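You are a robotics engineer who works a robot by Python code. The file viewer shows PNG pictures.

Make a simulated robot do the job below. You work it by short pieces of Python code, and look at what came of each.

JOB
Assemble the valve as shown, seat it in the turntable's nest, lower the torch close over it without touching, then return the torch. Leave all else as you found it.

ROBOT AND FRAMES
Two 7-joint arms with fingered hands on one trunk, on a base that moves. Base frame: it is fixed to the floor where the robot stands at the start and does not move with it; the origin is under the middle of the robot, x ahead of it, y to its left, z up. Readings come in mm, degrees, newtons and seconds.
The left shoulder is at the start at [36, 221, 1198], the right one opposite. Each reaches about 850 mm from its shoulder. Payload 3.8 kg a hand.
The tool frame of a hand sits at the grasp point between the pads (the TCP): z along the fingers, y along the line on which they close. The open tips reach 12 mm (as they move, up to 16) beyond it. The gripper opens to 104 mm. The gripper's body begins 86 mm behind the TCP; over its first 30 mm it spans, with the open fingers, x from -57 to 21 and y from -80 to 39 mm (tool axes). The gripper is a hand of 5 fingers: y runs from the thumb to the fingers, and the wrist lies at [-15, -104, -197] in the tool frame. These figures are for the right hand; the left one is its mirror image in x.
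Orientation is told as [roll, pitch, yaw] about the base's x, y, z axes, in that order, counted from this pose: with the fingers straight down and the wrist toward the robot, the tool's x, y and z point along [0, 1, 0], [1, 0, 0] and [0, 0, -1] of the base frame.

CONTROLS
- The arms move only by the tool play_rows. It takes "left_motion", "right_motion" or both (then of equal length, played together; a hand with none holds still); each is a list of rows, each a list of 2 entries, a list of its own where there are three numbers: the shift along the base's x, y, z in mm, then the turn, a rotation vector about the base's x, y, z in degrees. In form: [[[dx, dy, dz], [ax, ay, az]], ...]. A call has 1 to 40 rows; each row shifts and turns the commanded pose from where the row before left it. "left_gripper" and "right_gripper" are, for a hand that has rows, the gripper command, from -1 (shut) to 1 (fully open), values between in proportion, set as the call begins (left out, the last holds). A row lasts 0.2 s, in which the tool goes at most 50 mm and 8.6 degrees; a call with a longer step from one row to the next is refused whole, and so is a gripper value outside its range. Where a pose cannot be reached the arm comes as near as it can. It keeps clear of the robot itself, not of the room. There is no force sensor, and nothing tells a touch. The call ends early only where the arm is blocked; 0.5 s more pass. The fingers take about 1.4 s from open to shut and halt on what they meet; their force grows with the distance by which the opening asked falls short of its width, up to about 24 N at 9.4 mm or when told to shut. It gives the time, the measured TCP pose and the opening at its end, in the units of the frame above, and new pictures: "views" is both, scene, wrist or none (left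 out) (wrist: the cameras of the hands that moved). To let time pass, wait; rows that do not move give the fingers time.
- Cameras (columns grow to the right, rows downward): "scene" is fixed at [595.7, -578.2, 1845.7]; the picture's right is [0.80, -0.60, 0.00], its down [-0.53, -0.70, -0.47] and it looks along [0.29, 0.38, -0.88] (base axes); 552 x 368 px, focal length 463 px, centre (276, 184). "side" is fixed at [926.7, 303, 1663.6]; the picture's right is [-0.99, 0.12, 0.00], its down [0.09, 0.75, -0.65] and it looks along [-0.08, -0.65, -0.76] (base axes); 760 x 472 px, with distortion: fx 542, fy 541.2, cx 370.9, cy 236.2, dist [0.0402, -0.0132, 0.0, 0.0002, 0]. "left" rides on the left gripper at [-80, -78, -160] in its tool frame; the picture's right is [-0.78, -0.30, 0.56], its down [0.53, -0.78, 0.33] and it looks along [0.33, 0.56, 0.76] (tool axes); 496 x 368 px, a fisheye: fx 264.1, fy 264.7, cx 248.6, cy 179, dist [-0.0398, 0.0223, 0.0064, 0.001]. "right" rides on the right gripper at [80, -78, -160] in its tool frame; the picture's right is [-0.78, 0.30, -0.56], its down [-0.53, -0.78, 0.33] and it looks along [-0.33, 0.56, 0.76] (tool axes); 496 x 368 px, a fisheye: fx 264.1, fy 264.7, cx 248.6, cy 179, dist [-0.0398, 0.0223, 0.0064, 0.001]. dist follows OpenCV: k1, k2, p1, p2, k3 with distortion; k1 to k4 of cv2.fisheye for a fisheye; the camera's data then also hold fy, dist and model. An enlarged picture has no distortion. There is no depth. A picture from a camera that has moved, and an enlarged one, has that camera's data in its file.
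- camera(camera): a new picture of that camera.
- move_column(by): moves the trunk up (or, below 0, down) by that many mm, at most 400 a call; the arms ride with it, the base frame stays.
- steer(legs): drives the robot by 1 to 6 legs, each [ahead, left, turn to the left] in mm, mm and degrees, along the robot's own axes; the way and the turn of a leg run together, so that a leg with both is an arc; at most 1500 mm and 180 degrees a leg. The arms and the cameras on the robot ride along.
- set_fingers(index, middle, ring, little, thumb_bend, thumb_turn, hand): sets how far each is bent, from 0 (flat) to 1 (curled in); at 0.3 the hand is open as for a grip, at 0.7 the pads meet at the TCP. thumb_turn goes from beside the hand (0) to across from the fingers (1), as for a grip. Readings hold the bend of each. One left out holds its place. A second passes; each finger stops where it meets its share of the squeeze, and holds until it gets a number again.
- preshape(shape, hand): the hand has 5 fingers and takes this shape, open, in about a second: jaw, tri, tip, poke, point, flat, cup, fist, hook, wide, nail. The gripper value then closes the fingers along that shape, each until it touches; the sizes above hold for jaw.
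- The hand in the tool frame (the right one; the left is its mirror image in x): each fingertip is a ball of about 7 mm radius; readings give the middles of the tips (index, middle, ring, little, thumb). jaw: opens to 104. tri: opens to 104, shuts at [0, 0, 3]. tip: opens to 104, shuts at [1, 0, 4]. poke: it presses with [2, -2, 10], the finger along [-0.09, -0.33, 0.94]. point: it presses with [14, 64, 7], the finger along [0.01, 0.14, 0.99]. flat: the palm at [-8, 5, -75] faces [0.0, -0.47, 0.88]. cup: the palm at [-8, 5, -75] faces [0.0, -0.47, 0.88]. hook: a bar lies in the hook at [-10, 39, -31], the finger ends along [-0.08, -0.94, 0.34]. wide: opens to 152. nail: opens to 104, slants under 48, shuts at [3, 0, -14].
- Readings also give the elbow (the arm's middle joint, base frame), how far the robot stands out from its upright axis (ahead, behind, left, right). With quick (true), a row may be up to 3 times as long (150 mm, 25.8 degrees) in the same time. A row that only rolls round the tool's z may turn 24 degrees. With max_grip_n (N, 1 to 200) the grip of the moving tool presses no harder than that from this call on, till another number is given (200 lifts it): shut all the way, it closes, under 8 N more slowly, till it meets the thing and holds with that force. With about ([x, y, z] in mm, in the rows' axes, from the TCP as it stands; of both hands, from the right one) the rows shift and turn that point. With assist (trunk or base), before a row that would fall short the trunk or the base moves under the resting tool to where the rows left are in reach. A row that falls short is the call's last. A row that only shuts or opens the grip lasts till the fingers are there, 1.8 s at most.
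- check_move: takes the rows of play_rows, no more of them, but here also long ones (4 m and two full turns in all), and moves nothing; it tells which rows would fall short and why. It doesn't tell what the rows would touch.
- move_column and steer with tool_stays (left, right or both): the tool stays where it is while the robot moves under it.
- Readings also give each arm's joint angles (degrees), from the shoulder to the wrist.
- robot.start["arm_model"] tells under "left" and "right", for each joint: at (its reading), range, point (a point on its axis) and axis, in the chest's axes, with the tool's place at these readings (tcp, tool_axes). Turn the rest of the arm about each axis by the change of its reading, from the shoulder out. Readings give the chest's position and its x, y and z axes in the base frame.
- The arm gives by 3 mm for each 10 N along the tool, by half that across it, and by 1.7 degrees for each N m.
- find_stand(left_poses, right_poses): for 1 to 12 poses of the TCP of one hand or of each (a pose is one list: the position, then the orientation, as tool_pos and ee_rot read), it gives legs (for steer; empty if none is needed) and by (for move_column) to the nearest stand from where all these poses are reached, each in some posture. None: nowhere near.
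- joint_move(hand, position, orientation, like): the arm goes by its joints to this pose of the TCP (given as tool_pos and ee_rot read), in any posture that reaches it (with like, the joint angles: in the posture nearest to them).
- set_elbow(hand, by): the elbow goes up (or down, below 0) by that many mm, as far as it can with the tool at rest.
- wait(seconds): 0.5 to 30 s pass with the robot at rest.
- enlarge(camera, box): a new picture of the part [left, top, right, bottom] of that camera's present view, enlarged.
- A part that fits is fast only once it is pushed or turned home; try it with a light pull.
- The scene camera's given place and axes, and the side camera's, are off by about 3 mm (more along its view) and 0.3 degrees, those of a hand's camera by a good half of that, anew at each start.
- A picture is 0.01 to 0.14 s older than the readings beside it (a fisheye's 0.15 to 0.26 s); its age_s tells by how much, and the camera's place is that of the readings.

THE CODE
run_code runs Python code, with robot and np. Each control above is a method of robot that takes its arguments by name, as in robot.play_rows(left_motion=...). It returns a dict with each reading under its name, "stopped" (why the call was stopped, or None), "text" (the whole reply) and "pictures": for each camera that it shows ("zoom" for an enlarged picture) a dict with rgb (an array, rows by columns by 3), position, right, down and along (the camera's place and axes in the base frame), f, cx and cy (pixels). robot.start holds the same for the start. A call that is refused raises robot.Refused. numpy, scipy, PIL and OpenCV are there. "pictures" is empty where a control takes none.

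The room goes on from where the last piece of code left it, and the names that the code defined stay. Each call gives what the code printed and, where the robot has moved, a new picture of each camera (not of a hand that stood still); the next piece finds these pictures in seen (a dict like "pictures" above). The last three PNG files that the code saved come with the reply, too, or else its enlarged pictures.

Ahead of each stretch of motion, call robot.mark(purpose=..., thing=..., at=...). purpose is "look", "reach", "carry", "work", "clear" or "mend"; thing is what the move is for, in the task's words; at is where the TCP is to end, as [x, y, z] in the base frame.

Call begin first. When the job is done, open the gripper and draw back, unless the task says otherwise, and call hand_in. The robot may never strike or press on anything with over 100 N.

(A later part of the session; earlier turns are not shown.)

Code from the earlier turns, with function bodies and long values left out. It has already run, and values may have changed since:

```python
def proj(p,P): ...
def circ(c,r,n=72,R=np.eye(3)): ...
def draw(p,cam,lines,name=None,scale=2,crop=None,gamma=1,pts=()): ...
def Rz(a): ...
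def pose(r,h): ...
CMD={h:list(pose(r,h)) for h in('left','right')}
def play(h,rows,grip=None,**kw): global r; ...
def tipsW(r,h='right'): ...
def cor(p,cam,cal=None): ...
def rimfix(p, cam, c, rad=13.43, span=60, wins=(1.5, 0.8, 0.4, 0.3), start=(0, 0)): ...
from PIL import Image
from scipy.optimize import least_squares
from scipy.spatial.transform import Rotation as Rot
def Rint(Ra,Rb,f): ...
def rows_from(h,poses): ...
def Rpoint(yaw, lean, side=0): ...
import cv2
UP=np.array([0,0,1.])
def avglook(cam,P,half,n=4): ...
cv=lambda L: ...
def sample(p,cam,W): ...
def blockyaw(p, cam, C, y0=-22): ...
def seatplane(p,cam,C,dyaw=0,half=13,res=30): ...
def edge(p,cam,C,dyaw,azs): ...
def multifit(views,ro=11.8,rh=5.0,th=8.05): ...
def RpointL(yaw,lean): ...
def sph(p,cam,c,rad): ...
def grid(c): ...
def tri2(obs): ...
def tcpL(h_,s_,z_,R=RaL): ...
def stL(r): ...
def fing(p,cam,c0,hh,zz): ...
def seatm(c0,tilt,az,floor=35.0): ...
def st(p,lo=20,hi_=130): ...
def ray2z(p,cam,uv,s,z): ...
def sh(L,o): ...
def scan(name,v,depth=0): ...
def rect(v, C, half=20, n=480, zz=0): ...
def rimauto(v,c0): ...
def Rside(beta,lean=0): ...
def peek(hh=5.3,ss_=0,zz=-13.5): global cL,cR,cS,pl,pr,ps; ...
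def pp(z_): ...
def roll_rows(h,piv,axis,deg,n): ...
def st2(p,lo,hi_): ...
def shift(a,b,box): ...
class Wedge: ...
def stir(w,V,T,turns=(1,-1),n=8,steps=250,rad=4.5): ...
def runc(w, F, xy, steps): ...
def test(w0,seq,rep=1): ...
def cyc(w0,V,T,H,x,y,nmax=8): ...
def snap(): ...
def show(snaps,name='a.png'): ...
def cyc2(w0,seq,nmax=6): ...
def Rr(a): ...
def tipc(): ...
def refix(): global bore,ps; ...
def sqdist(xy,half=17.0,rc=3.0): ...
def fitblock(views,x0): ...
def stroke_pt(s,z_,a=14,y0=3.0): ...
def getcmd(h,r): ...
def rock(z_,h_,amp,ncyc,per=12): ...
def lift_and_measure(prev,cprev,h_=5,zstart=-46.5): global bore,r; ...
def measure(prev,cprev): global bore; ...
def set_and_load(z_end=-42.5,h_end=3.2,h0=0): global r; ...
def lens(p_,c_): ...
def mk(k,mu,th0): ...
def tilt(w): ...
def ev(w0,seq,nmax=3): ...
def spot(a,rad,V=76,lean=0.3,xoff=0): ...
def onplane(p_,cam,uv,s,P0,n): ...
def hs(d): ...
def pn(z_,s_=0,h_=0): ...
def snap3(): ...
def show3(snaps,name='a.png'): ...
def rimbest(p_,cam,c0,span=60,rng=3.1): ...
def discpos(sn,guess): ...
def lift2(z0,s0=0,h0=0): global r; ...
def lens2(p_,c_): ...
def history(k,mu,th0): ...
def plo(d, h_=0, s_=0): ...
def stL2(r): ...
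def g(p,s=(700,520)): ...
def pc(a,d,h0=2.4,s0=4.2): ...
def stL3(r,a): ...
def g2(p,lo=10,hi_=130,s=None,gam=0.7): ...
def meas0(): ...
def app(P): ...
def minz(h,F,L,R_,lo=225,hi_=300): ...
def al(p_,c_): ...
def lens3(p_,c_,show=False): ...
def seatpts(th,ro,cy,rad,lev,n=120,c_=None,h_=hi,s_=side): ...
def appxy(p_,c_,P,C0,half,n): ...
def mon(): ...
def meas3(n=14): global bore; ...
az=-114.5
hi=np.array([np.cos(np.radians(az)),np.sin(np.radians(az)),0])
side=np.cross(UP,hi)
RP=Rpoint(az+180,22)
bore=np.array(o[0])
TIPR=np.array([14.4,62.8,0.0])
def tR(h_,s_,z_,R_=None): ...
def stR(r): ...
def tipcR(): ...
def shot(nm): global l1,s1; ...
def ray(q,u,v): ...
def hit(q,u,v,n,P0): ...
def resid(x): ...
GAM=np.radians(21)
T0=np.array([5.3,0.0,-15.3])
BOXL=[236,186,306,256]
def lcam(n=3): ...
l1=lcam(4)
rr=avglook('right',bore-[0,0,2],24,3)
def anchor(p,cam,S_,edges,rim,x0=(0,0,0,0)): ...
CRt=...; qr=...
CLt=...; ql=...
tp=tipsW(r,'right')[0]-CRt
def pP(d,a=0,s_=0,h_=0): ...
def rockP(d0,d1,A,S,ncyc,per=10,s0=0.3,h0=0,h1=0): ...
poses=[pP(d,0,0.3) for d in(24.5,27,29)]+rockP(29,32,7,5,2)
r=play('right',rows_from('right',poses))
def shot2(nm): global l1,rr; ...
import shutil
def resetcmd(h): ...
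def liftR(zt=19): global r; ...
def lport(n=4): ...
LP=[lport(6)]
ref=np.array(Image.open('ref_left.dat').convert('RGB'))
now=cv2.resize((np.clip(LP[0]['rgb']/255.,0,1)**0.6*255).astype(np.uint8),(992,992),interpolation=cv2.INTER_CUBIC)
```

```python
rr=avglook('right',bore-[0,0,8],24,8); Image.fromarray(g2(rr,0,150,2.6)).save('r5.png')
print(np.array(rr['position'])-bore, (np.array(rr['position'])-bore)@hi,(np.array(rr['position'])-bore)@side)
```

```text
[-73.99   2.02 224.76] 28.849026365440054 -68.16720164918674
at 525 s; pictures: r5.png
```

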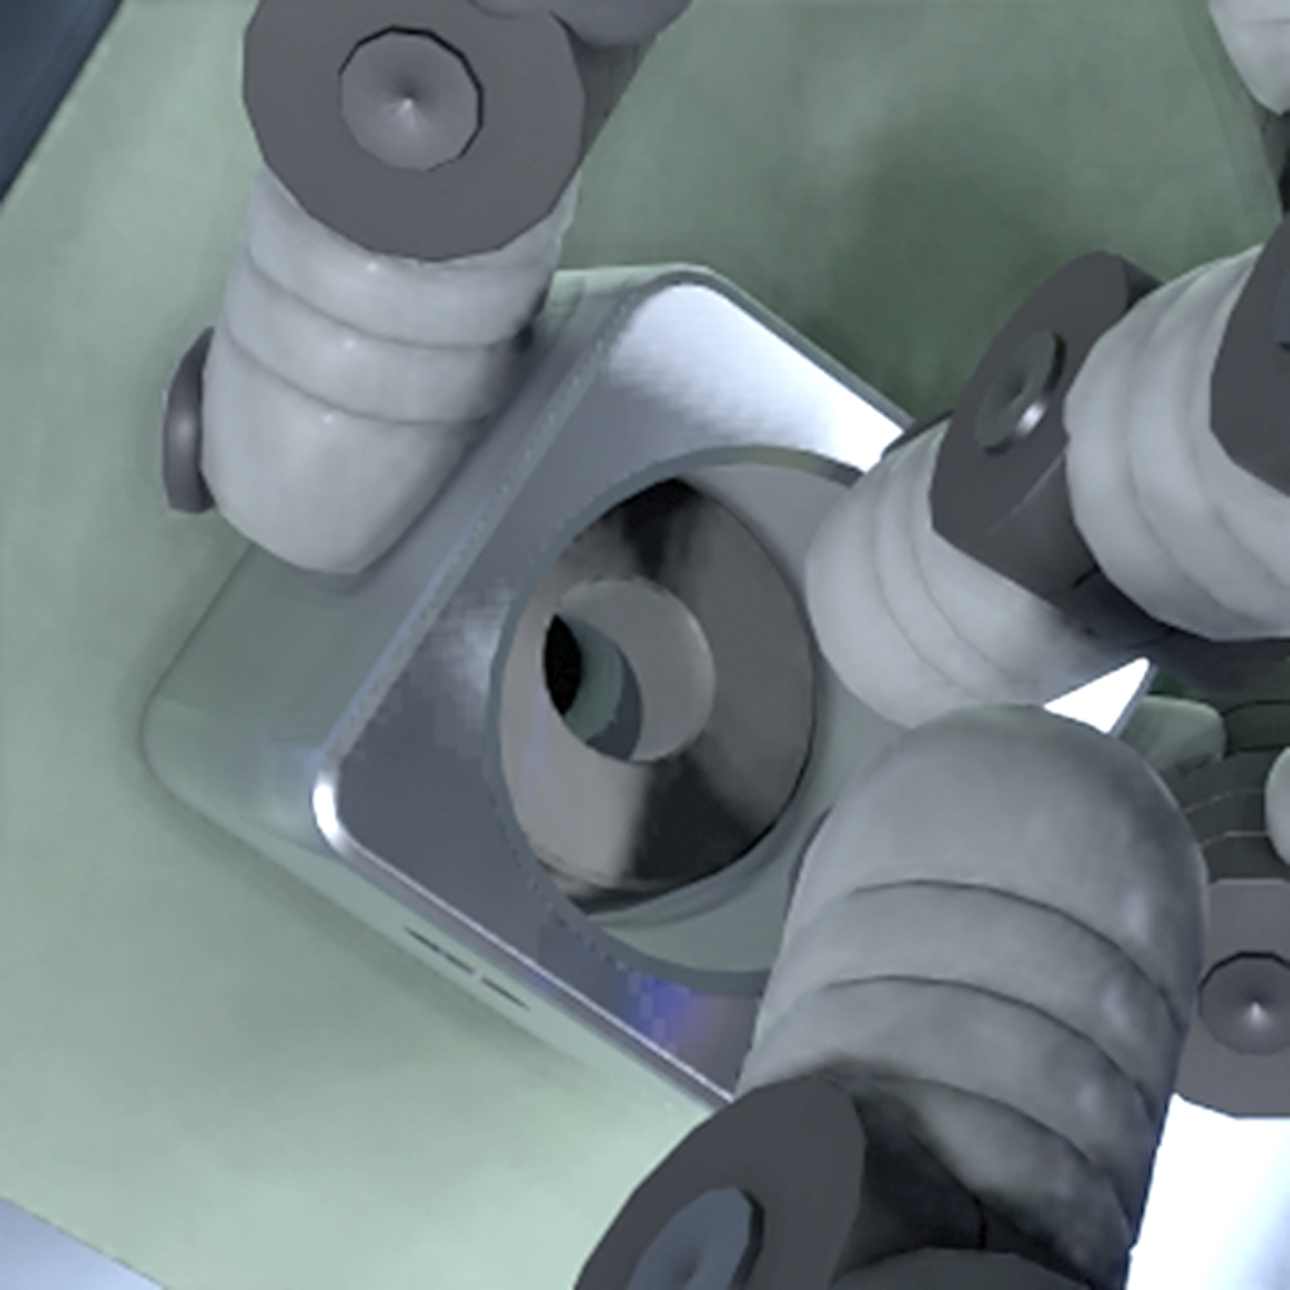

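```python
from scipy.ndimage import map_coordinates
def edges_at(im,uv,nr,w):
    ts=np.arange(-w,w+0.01,0.25); P=uv[:,None,:]+ts[None,:,None]*nr[:,None,:]; tg=np.c_[-nr[:,1],nr[:,0]]
    v=0
    for o_ in(-1.5,0,1.5):
        Q=P+o_*tg[:,None,:]; v=v+np.stack([map_coordinates(im[...,c],[Q[...,1]-0.5,Q[...,0]-0.5],order=1,mode='nearest') for c in range(3)],-1)
    gmag=np.linalg.norm(np.gradient(v,axis=1),axis=2); i=np.clip(gmag.argmax(1),1,len(ts)-2); k=np.arange(len(uv))
    a,b,c=gmag[k,i-1],gmag[k,i],gmag[k,i+1]; off=np.clip(0.5*(a-c)/np.minimum(a-2*b+c,-1e-6),-1,1)
    return uv+(ts[i]+off*0.25)[:,None]*nr,b*4/3
def curves(x):
    C=bore+x[:3]; out={}
    def ring(c,e1,e2,rad,a0,a1,n): 
        t=np.radians(np.linspace(a0,a1,n)); return c+rad*(np.cos(t)[:,None]*e1+np.sin(t)[:,None]*e2)
    out['mouth']=ring(C,hi,side,13.5,-190,25,70)
    out['inlet']=ring(C-35*UP,hi,side,4,40,175,18); out['inletb']=ring(C-43*UP,hi,side,4,75,160,12)
    ax_,ay=np.sin(np.radians(x[3])),np.sin(np.radians(x[4])); a=-ax_*hi+ay*side+np.sqrt(1-ax_**2-ay**2)*UP
    e1=hi-(hi@a)*a; e1/=np.linalg.norm(e1); e2=np.cross(a,e1)
    S=C+x[5]*hi+x[6]*side+UP*(-35+12*np.sqrt(1-a[2]**2)+4*a[2]+x[7])
    out['hole_near']=ring(S+3.8*a,e1,e2,x[8],-120,15,30); out['hole_far']=ring(S+3.8*a,e1,e2,x[8],45,195,30)
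    out['holeb']=ring(S-3.8*a,e1,e2,x[8],45,165,26); out['outer']=ring(S+3.75*a,e1,e2,x[9],15,175,40)
    return out
def fitseat(p,x0,free=range(10),wins=(9,5,3,2.5),name=None):
    q=cor(p,'right'); im=cv2.GaussianBlur(p['rgb'].astype(np.float32),(0,0),0.8); x=np.array(x0,float); free=list(free)
    for w in wins:
        E={}
        for k,P in curves(x).items():
            uv=proj(q,P); tg=np.gradient(uv,axis=0); tg/=np.linalg.norm(tg,axis=1)[:,None]; nr=np.c_[tg[:,1],-tg[:,0]]
            e,st_=edges_at(im,uv,nr,w); E[k]=(e,nr,np.clip(st_/6,0,1))
        def res(z):
            y=x.copy(); y[free]=z; cs=curves(y)
            return np.concatenate([((proj(q,cs[k])-E[k][0])*E[k][1]).sum(1)*E[k][2] for k in E]+[[y[2]*0.3,y[7]*1.5,y[5]*1.5]])
        s=least_squares(res,x[free],loss='cauchy',f_scale=0.5); x[free]=s.x
    if name:
        I=g2(p,0,150,2.6).copy()
        for k,P in curves(x).items():
            cv2.polylines(I,[(proj(q,P)*2.6*16).astype(np.int32)],False,(255,0,0),1,cv2.LINE_AA,4)
            for e in E[k][0]: cv2.circle(I,tuple((e*2.6).astype(int)),1,(0,255,0),-1)
        Image.fromarray(I[400:1050,420:960]).resize((1080,1300)).save(name)
    return x,np.median(abs(s.fun))
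C0_,_=anchor(rr,'right',2.6,{'h+':[(370,868),(700,1080)],'s-':[(345,735),(470,555),(610,340)]},[(488,720),(520,590),(620,485),(760,445),(850,462),(560,905),(740,995)])
x,e=fitseat(rr,[*(C0_-bore),21,0,0,0,0,5.1,11.8],name='fit2.png'); print(np.round(x,2),e); XS=[x]
```

```text
right [ 0.8  -0.59 -1.1   0.01] [ 0.07 -0.28  0.21 -0.09 -0.07  0.1   0.11 -0.08 -0.09 -0.01 -0.12  0.17 -0.09]
[ 0.52 -0.71 -0.9  18.67  2.56 -0.3  -0.18  0.08  5.18 12.12] 0.2889453910358655
at 525 s; pictures: fit2.png
```

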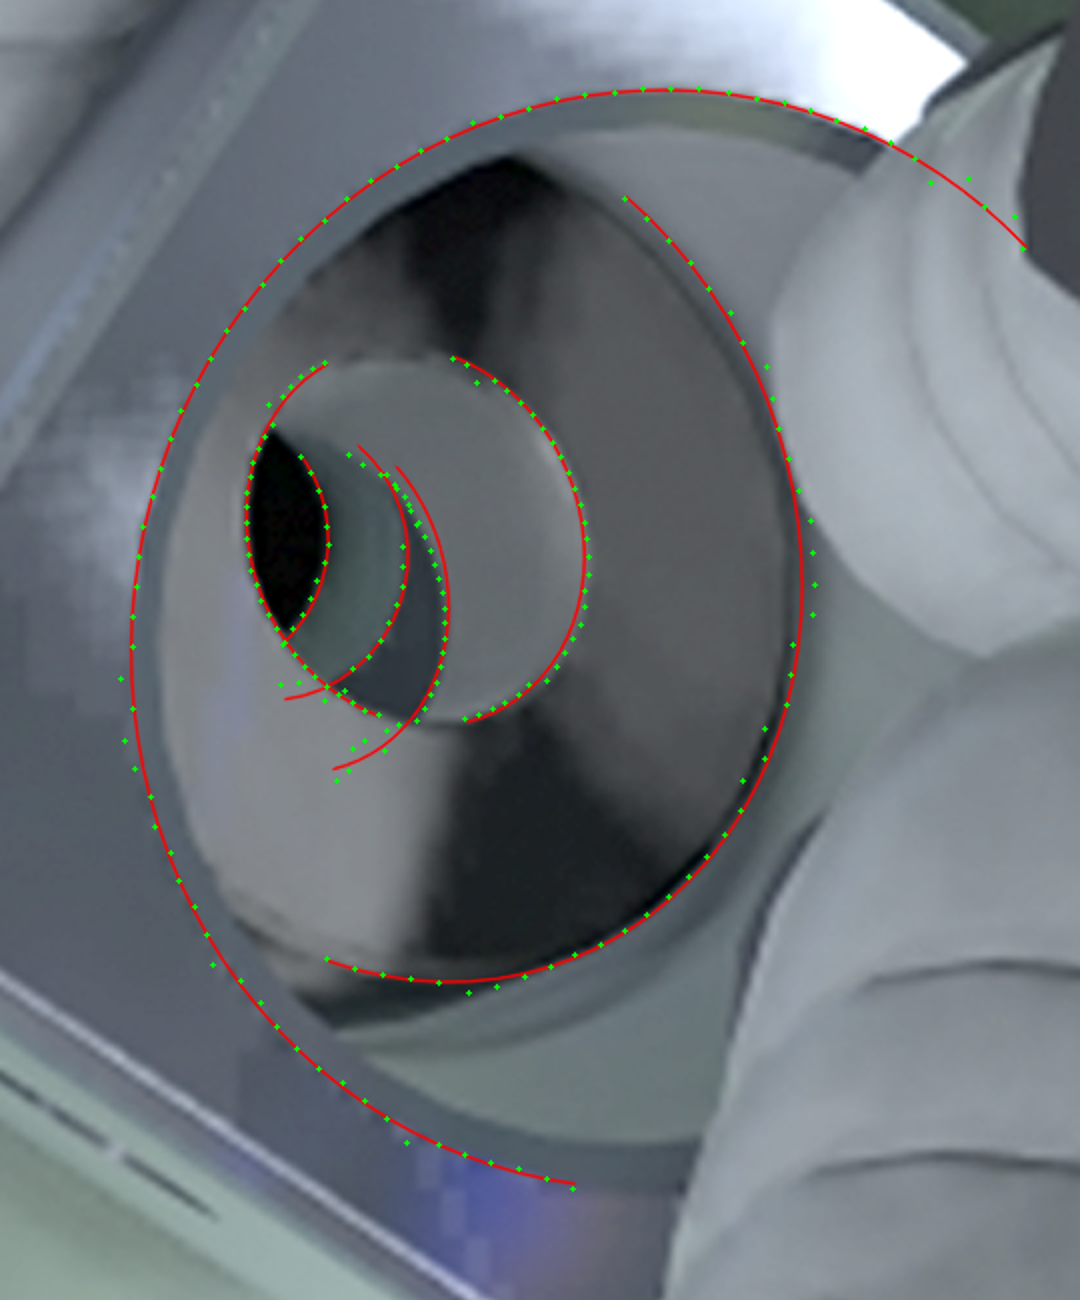

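```python
_curves=curves
def curves(x):
    C=bore+x[:3]; out={}
    def ring(c,e1,e2,rad,a0,a1,n): 
        t=np.radians(np.linspace(a0,a1,n)); return c+rad*(np.cos(t)[:,None]*e1+np.sin(t)[:,None]*e2)
    out['mouth']=ring(C,hi,side,13.5,-165,20,60)
    out['inlet']=ring(C-35*UP,hi,side,4,65,145,16); out['inletb']=ring(C-43*UP,hi,side,4,80,160,14)
    ax_,ay=np.sin(np.radians(x[3])),np.sin(np.radians(x[4])); a=-ax_*hi+ay*side+np.sqrt(1-ax_**2-ay**2)*UP
    e1=hi-(hi@a)*a; e1/=np.linalg.norm(e1); e2=np.cross(a,e1)
    S=C+x[5]*hi+x[6]*side+UP*(-35+12*np.sqrt(1-a[2]**2)+4*a[2]+x[7])
    out['hole_near']=ring(S+3.8*a,e1,e2,x[8],-85,30,30); out['hole_far']=ring(S+3.8*a,e1,e2,x[8],45,185,30)
    out['holeb']=ring(S-3.8*a,e1,e2,x[9],85,160,22)
    return out
for free in ([0,1,2,3,4,6,8,9],[0,1,2,3,4,5,6,8,9],[0,1,3,4,6]):
    x0=XS[0].copy(); x0[[5,7]]=0; x0[3]=20; x0[8]=5.15; x0[9]=5.05
    x,e=fitseat(rr,x0,free,wins=(5,3,2.5),name='fit2.png'); print(np.round(x,2),round(e,3))
XS=[x]; RR=[rr]
```

```text
[ 0.6  -0.68 -1.16 21.73  2.04  0.   -0.14  0.    5.31  5.2 ] 0.22
[ 0.57 -0.71 -1.09 20.04 -0.11 -0.15  0.1   0.    5.19  4.73] 0.169
[ 0.53 -0.7  -0.9  20.75  1.11  0.   -0.06  0.    5.15  5.05] 0.221
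at 525 s; pictures: fit2.png
```

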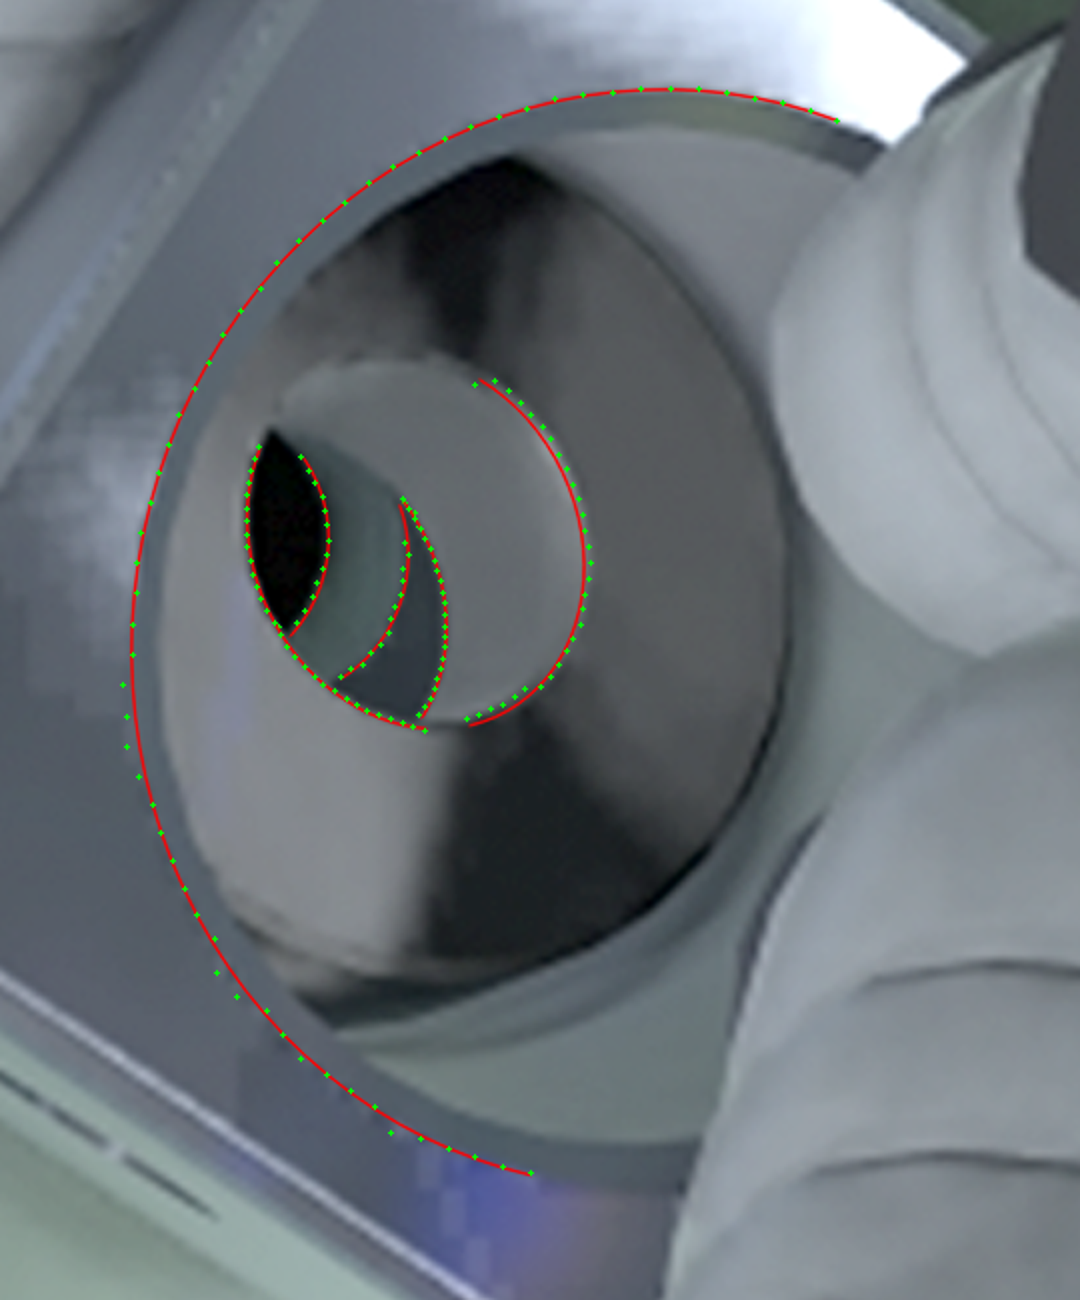

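```python
s1=avglook('side',bore-[0,0,6],16,6); o=rimfix(s1,'side',bore,wins=(2,1.2,0.8,0.4)); print(o,bore); bore=np.array(o[0])
T0=np.array([5.6,-0.8,-15.3]); GAM=np.radians(23)
poses=[tR(*a) for a in((-3.5,0,13),(-1,-0.3,5),(1.3,-0.6,-3),(3,-0.7,-9),(4.2,-0.8,-13))]+[pP(d) for d in(1,5,10,15,19,22)]
robot.mark(purpose='mend',thing='tilted seat in the valve block',at=[float(v) for v in pP(31)[0]])
r=play('right',rows_from('right',poses)); stR(r)
def rockT(d0,d1,S,ncyc,per=12,h0=0,h1=0,A=0):
    out=[]
    for k in range(1,per*ncyc+1):
        f=min(1,k/6); w=np.sin(2*np.pi*k/per); out.append(pP(d0+(d1-d0)*f,A*w,-S*w,h0+(h1-h0)*f))
    return out
if not r['stopped']:
    r=play('right',rows_from('right',rockT(22,31,14,3))); stR(r)
shot2('p3.png')
```

```text
(array([ 657.88, -237.73,  845.34]), np.float64(0.05496715899829297)) [ 657.39 -237.62  845.34]
t 528.0 stop None | cmd [ 643.99 -300.91  849.01] [-0.61 38.51 65.45] | read [ 651.2 -291.   865.1] [-0.4, 35.0, 65.1] gap 96.2
 tips [[15.4, 58.8, 1.2], [-9.6, -6.9, -57.0], [-25.6, -9.4, -62.5], [-37.2, -10.5, -67.0], [17.9, 31.4, -25.9]] q [41.8, 41.0, -65.7, 92.8, 55.4, -79.7, -40.4]
 defl hi/side/z [-12.    2.5  16.1] rot [-0.2  3.5 -0.5] | tip [  3.7   1.  -15. ] [15.4, 58.8, 1.2] | F on seat [ 42. -17. -52.] tot 69 | left [661.0, -232.9, 827.9] None
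t 529.0 stop stopped in row 3 (right hand): the arm was blocked; the commanded pose is now the measured one | cmd [ 642.53 -304.11  840.73] [-0.61 38.51 65.45] | read [ 644.6 -292.4  862.7] [-0.3, 33.7, 65.0] gap 96.2
 tips [[7.3, 62.8, 0.2], [-9.6, -6.9, -57.0], [-25.6, -9.4, -62.5], [-37.2, -10.5, -67.0], [17.9, 31.4, -25.9]] q [40.6, 42.8, -64.8, 95.0, 56.3, -78.8, -40.2]
clock: 529.0
left_tool_pos: [661.3, -233.2, 828.6]
left_ee_rot: [-55.8, 0.7, -25.3]
left_finger_gap: 25.4
left_shape: tri
left_bend: [0.59, 0.6, 1.0, 1.0, 0.58, 1.0]
left_fingertips: [[-9.0, 20.4, 4.1], [8.9, 20.4, 3.9], [24.7, -3.9, -64.8], [37.0, -5.8, -70.3], [0.2, -22.1, 3.0]]
left_joint angles: [5.3, 6.8, -43.0, 77.8, 42.9, -17.2, 30.1]
left_elbow: [497.2, 242.0, 1032.7]
right_tool_pos: [644.6, -292.4, 862.7]
right_ee_rot: [-0.3, 33.7, 65.0]
right_finger_gap: 96.2
right_shape: point
right_bend: [0.29, 1.0, 1.0, 1.0, 0.98, 0.87]
right_fingertips: [[7.3, 62.8, 0.2], [-9.6, -6.9, -57.0], [-25.6, -9.4, -62.5], [-37.2, -10.5, -67.0], [17.9, 31.4, -25.9]]
right_joint angles: [40.6, 42.8, -64.8, 95.0, 56.3, -78.8, -40.2]
right_elbow: [367.6, -392.0, 1151.9]
right joints allow a turn about the tool's z of: [140.0, -140.0]
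trunk travel left (down, up): [-393.0, 64.0]
robot x, y, heading: [352.1, 45.1, -21.3]
stands out: [462.0, 374.0, 362.0, 478.0]
chest position: [327.2, 51.9, 1322.8]
chest axes: [[0.9303, -0.3667, -0.0113], [0.3667, 0.9303, 0.0005], [0.0104, -0.0046, 0.9999]]
stopped in row 3 (right hand): the arm was blocked; the commanded pose is now the measured one
 defl hi/side/z [-11.5  -3.   22. ] rot [-0.2  4.8 -0.6] | tip [  3.1   3.7 -17.7] [7.3, 62.8, 0.2] | F on seat [ 31.  20. -78.] tot 86 | left [661.3, -233.2, 828.6] stopped in row 3 (right hand): the arm was blocked; the commanded pose is now the measured one
at 529 s; pictures: scene, right, side, p3.png
```

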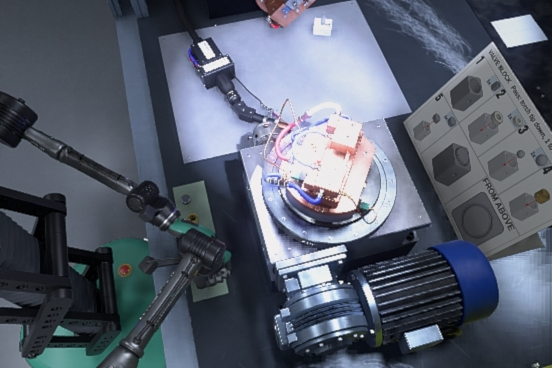

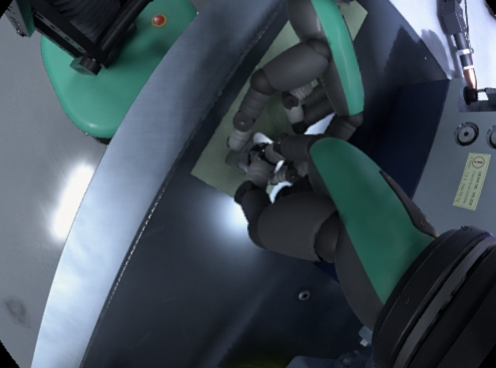

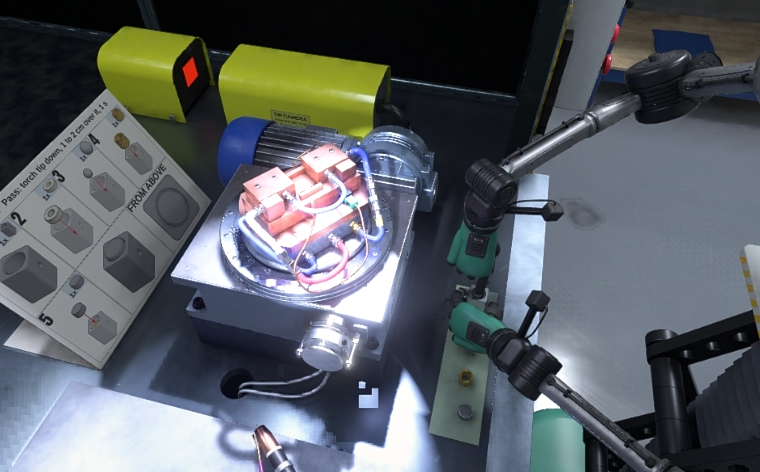

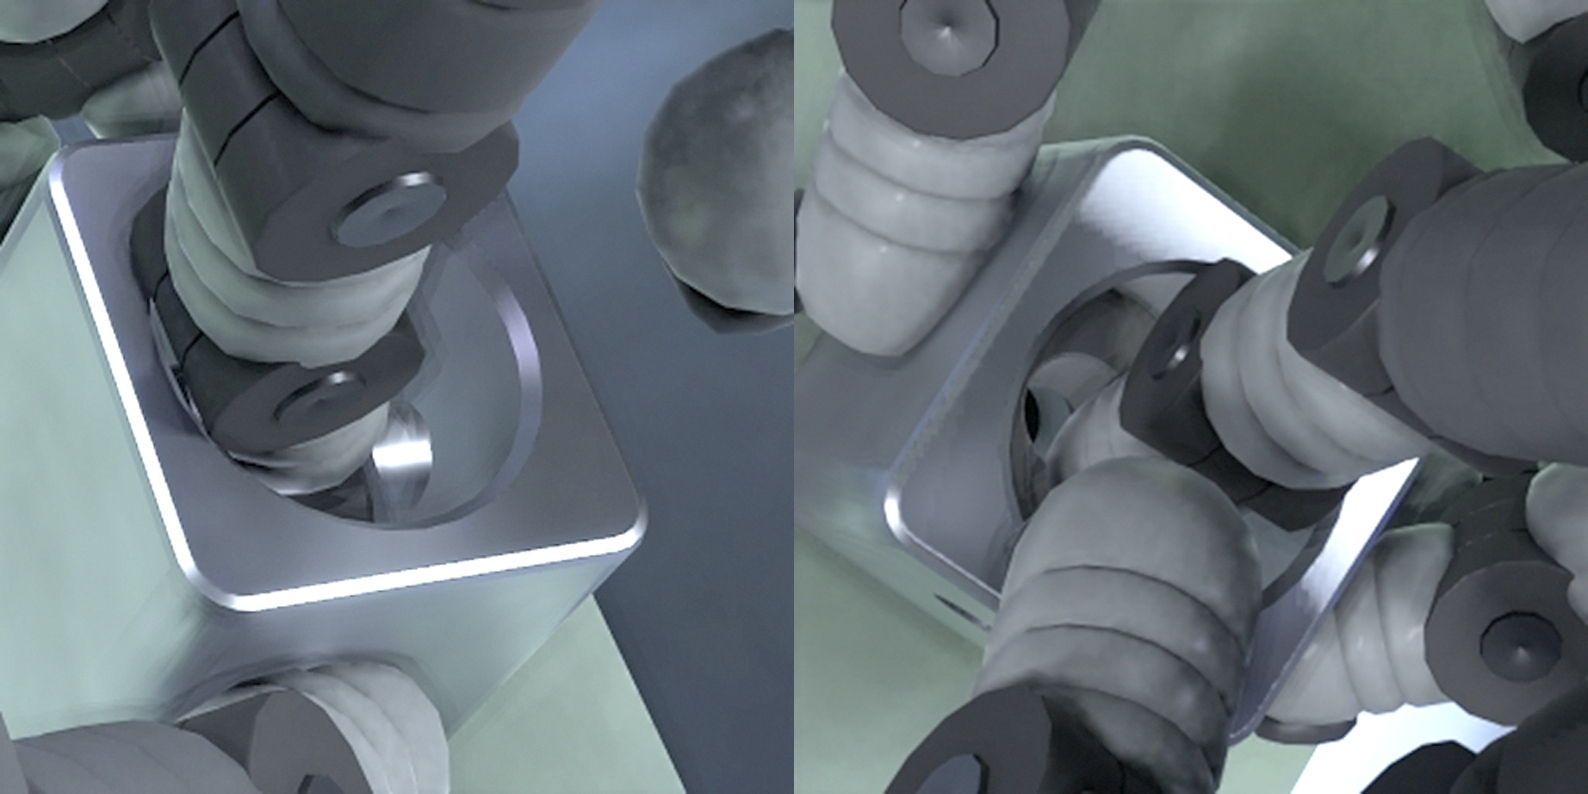

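```python
resetcmd('right'); liftR()
def measR(name=None):
    global rr
    rr=avglook('right',bore-[0,0,8],24,8); best=None
    for dx in(-1.5,0,1.5):
        for dy in(-1.5,0,1.5):
            x0=XS[-1].copy(); x0[:2]=XS[0][:2]+[dx,dy]
            try: c,e=rimfix(rr,'right',bore+x0[:3],wins=(0.9,0.5,0.3),span=70)
            except Exception: continue
            if best is None or e<best[1]: best=(c,e)
    x0=XS[-1].copy(); x0[:2]=best[0][:2]-bore[:2]
    x,e=fitseat(rr,x0,[0,1,3,4,6],wins=(7,4,3,2.5),name=name); XS.append(x); RR.append(rr)
    print('seat tilt/roll/side',np.round(x[[3,4,6]],2),'block off',np.round(x[:2],1),'res',round(e,2)); return x
measR('fit3.png')
print(robot.start['arm_model']['right'])
```

```text
t 530.4 stop None | cmd [ 651.05 -288.79  895.92] [-0.6  30.05 65.45] | read [ 651.9 -285.6  896.8] [-0.9, 31.4, 65.2] gap 0.1
 tips [[14.4, 63.4, 0.0], [-9.6, -6.9, -57.0], [-25.6, -9.4, -62.5], [-37.2, -10.5, -67.0], [17.9, 31.4, -25.9]] q [42.0, 44.3, -62.5, 98.8, 59.3, -80.9, -40.1]
 defl hi/side/z [-3.3 -0.5  0.9] rot [ 0.3 -1.4 -0.1] | tip [-8.   0.3 18.2] [14.4, 63.4, 0.0] | F on seat [17.  4.  1.] tot 18 | left [661.5, -233.6, 828.5] None
seat tilt/roll/side [20.33  0.59  0.01] block off [ 2.  -0.3] res 0.2
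{'at': [-3.98, 146.35, -34.04, 122.23, 57.34, 5.82, 76.61], 'range': [[-66.0, 170.0], [-23.0, 147.0], [-147.0, 147.0], [2.0, 144.0], [-164.0, 164.0], [-115.0, 115.0], [-172.0, 172.0]], 'point': [[39.7, -152.0, 0.3], [39.7, -221.0, 0.3], [44.8, -269.5, 73.0], [80.4, -396.6, 231.9], [162.8, -428.1, 167.9], [307.9, -450.2, -0.1], [344.8, -450.2, -40.8]], 'axis': [[0.0, -1.0, 0.0001], [-0.9976, 0.0, 0.0691], [0.0576, -0.554, 0.8305], [0.5902, 0.6899, 0.4193], [0.6505, -0.0988, -0.7531], [0.721, -0.2315, 0.6531], [0.6714, -0.0001, -0.7411]], 'slides': [False, False, False, False, False, False, False], 'tcp': [429.6, -435.2, -187.1], 'tool_axes': [[0.0, 1.0, -0.0001], [0.9959, 0.0, 0.0901], [0.0901, -0.0001, -0.9959]]}
at 530 s; pictures: scene, right, side, fit3.png
```

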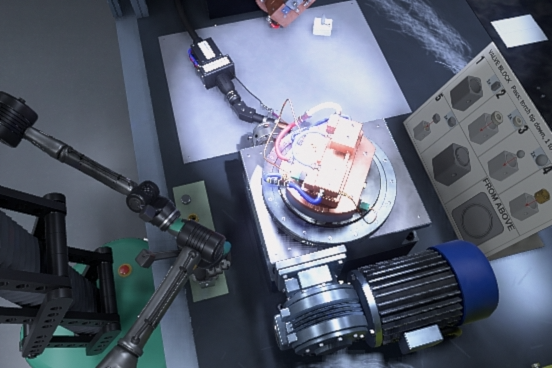

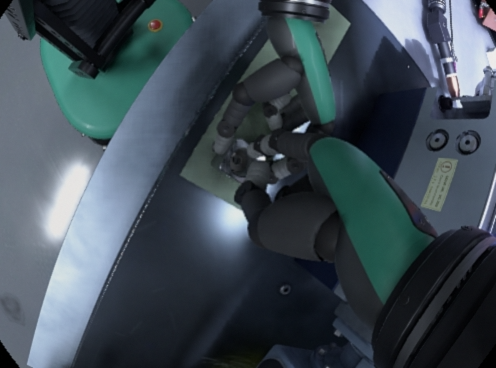

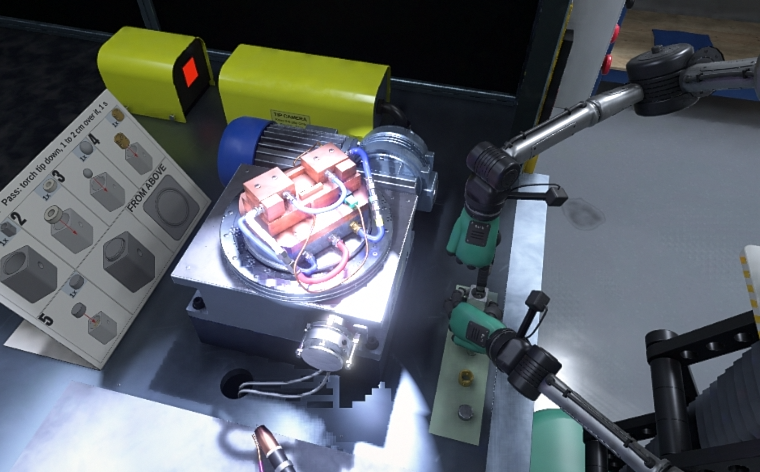

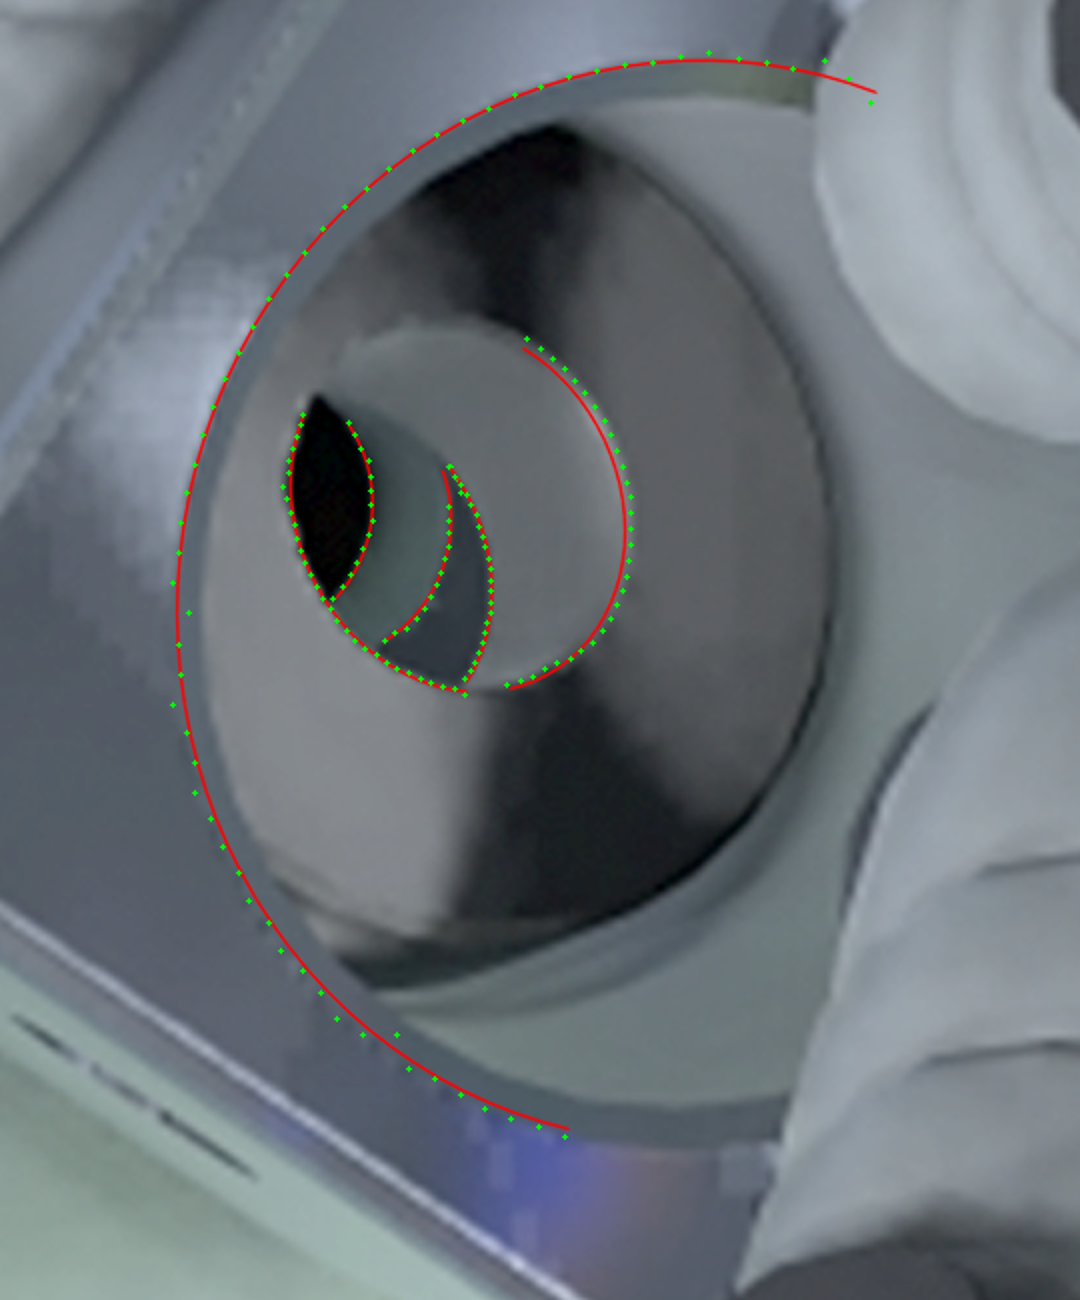

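```python
def curves(x):
    C=bore+x[:3]; out={}
    Q=Rot.from_rotvec(np.radians(x[10]*hi+x[11]*side)).as_matrix(); h_,s_,U=Q@hi,Q@side,Q@UP
    def ring(c,e1,e2,rad,a0,a1,n): 
        t=np.radians(np.linspace(a0,a1,n)); return c+rad*(np.cos(t)[:,None]*e1+np.sin(t)[:,None]*e2)
    out['mouth']=ring(C,h_,s_,13.5,-150,20,56)
    out['inlet']=ring(C-35*U,h_,s_,4,65,140,16); out['inletb']=ring(C-43*U,h_,s_,4,80,160,18)
    ax_,ay=np.sin(np.radians(x[3])),np.sin(np.radians(x[4])); a=-ax_*h_+ay*s_+np.sqrt(1-ax_**2-ay**2)*U
    e1=h_-(h_@a)*a; e1/=np.linalg.norm(e1); e2=np.cross(a,e1); az_=a@U
    S=C+x[5]*h_+x[6]*s_+U*(-35+12*np.sqrt(1-az_**2)+4*az_+x[7])
    out['hole_near']=ring(S+3.8*a,e1,e2,x[8],-85,30,30); out['hole_far']=ring(S+3.8*a,e1,e2,x[8],45,185,30)
    out['holeb']=ring(S-3.8*a,e1,e2,x[9],85,160,22)
    return out
FREE=[0,1,3,4,6,10,11]
for i in range(len(XS)):
    x0=np.r_[XS[i][:10],0,0]; x,e=fitseat(RR[i],x0,FREE,wins=(4,3,2.5,2.5)); XS[i]=x; print(np.round(x,2),round(e,3))
def measR(name=None,n=8):
    global rr
    rr=avglook('right',bore-[0,0,8],24,n); best=None
    for dx in(-2,0,2):
        for dy in(-2,0,2):
            x0=XS[0].copy(); x0[:2]+=[dx,dy]
            try: c,e=rimfix(rr,'right',bore+x0[:3],wins=(0.9,0.5,0.3),span=70)
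            except Exception: continue
            if best is None or e<best[1]: best=(c,e)
    x0=XS[-1].copy(); x0[:2]=best[0][:2]-bore[:2]; x0[10:]=0
    x,e=fitseat(rr,x0,FREE,wins=(7,4,3,2.5,2.5),name=name); XS.append(x); RR.append(rr)
    print('seat tilt/roll/side',np.round(x[[3,4,6]],2),'block off',np.round(x[:2],1),'view',np.round(x[10:],2),'res',round(e,2)); return x
measR()
a=(np.clip(RR[0]['rgb']/150.,0,1)**0.7*255).astype(np.uint8); b=(np.clip(RR[-1]['rgb']/150.,0,1)**0.7*255).astype(np.uint8)
def crop(p,x,I):
    u,v=proj(cor(p,'right'),(bore+x[:3]-35*UP)[None])[0]; M=np.array([[6,0,400-6*u],[0,6,330-6*v]]); return cv2.warpAffine(I,M,(800,800),flags=cv2.INTER_CUBIC)
Image.fromarray(np.hstack([crop(RR[0],XS[0],a),crop(RR[-1],XS[-1],b)])).save('cmpr.png')
```

```text
[ 0.05 -0.59 -0.9  20.69  1.1   0.   -0.04  0.    5.15  5.05 -0.08  0.05] 0.177
[ 1.91 -0.31 -0.9  20.39  0.65  0.    0.01  0.    5.15  5.05  0.04  0.11] 0.192
seat tilt/roll/side [20.42  0.64  0.01] block off [ 1.9 -0.3] view [0.03 0.12] res 0.2
at 530 s; pictures: cmpr.png
```

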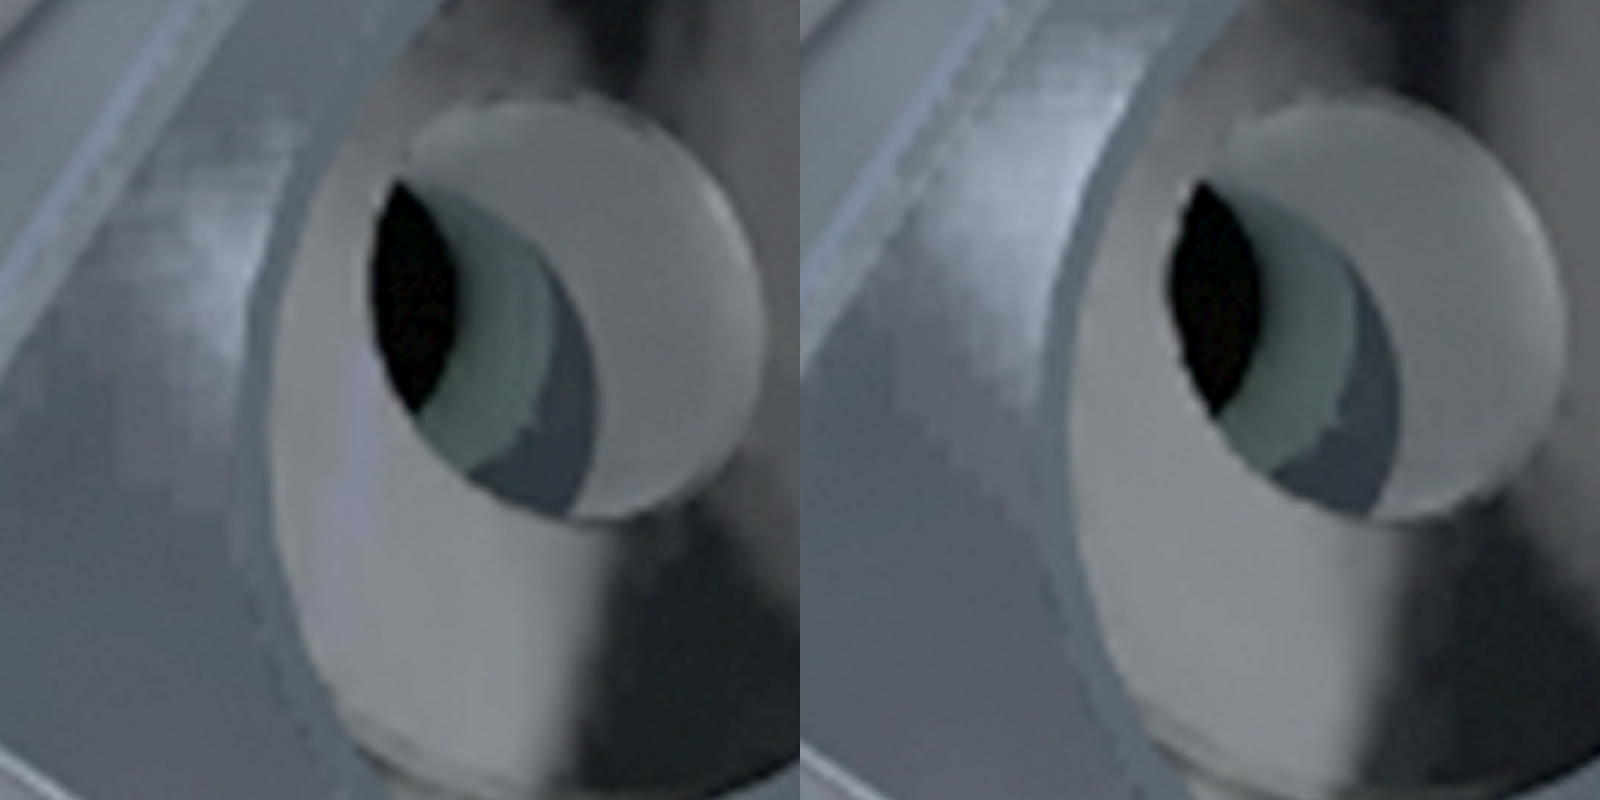

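```python
resetcmd('right'); CMD['right'][0]=CMD['right'][0]-[0.7,0,0]
T0=np.array([4.8,-0.3,-15.3]); GAM=np.radians(22)
Rc=CMD['right'][1].copy()
poses=[tR(*a,Rint(Rc,RP,f)) for a,f in(((-4.5,0,13),0.5),((-1.5,-0.2,5),1),((0.8,-0.3,-3),1),((2.5,-0.3,-9),1),((3.6,-0.3,-13),1))]+[pP(d) for d in(1,5,10,15,19,22,24)]
robot.mark(purpose='mend',thing='tilted seat in the valve block',at=[float(v) for v in pP(27)[0]])
r=play('right',rows_from('right',poses)); stR(r)
```

```text
t 533.3 stop None | cmd [ 644.61 -300.75  847.01] [-0.61 38.51 65.45] | read [ 652.4 -291.6  862.4] [0.1, 33.9, 66.1] gap 96.2
 tips [[15.7, 58.6, 0.9], [-9.6, -6.9, -57.0], [-25.6, -9.4, -62.5], [-37.2, -10.5, -67.0], [17.9, 31.4, -25.9]] q [41.2, 41.1, -64.5, 92.2, 56.4, -79.3, -42.4]
 defl hi/side/z [-11.6   3.3  15.4] rot [-0.6  4.6  0.2] | tip [  3.3   1.1 -16.3] [15.7, 58.6, 0.9] | F on seat [ 41. -22. -49.] tot 68 | left [661.1, -233.1, 828.7] None
at 533 s; pictures: scene, right, side
```

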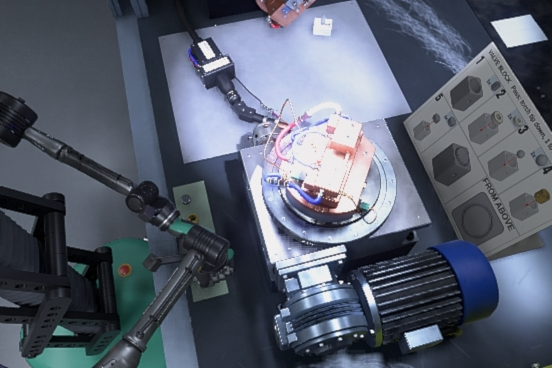

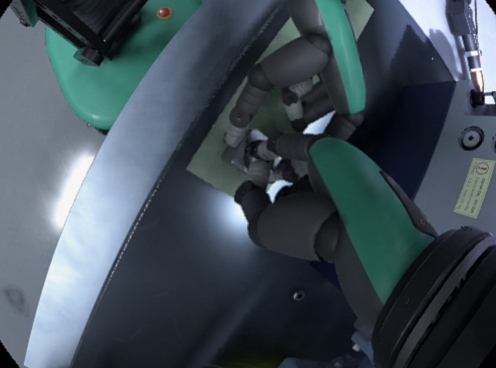

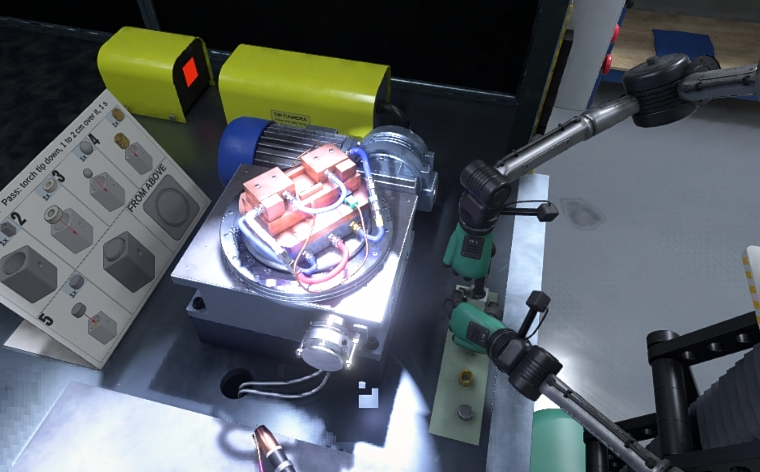

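```python
l1=lcam(3); rr=avglook('right',bore-[0,0,2],24,3)
Image.fromarray(g2(l1,0,170,2.6)).save('l3.png'); Image.fromarray(g2(rr,0,170,2)).save('r3.png')
print(r['chest position'],r['chest axes'])
```

```text
[326.2, 54.8, 1322.6] [[0.9304, -0.3665, -0.0092], [0.3665, 0.9304, -0.0013], [0.0091, -0.0021, 1.0]]
at 533 s; pictures: l3.png, r3.png
```

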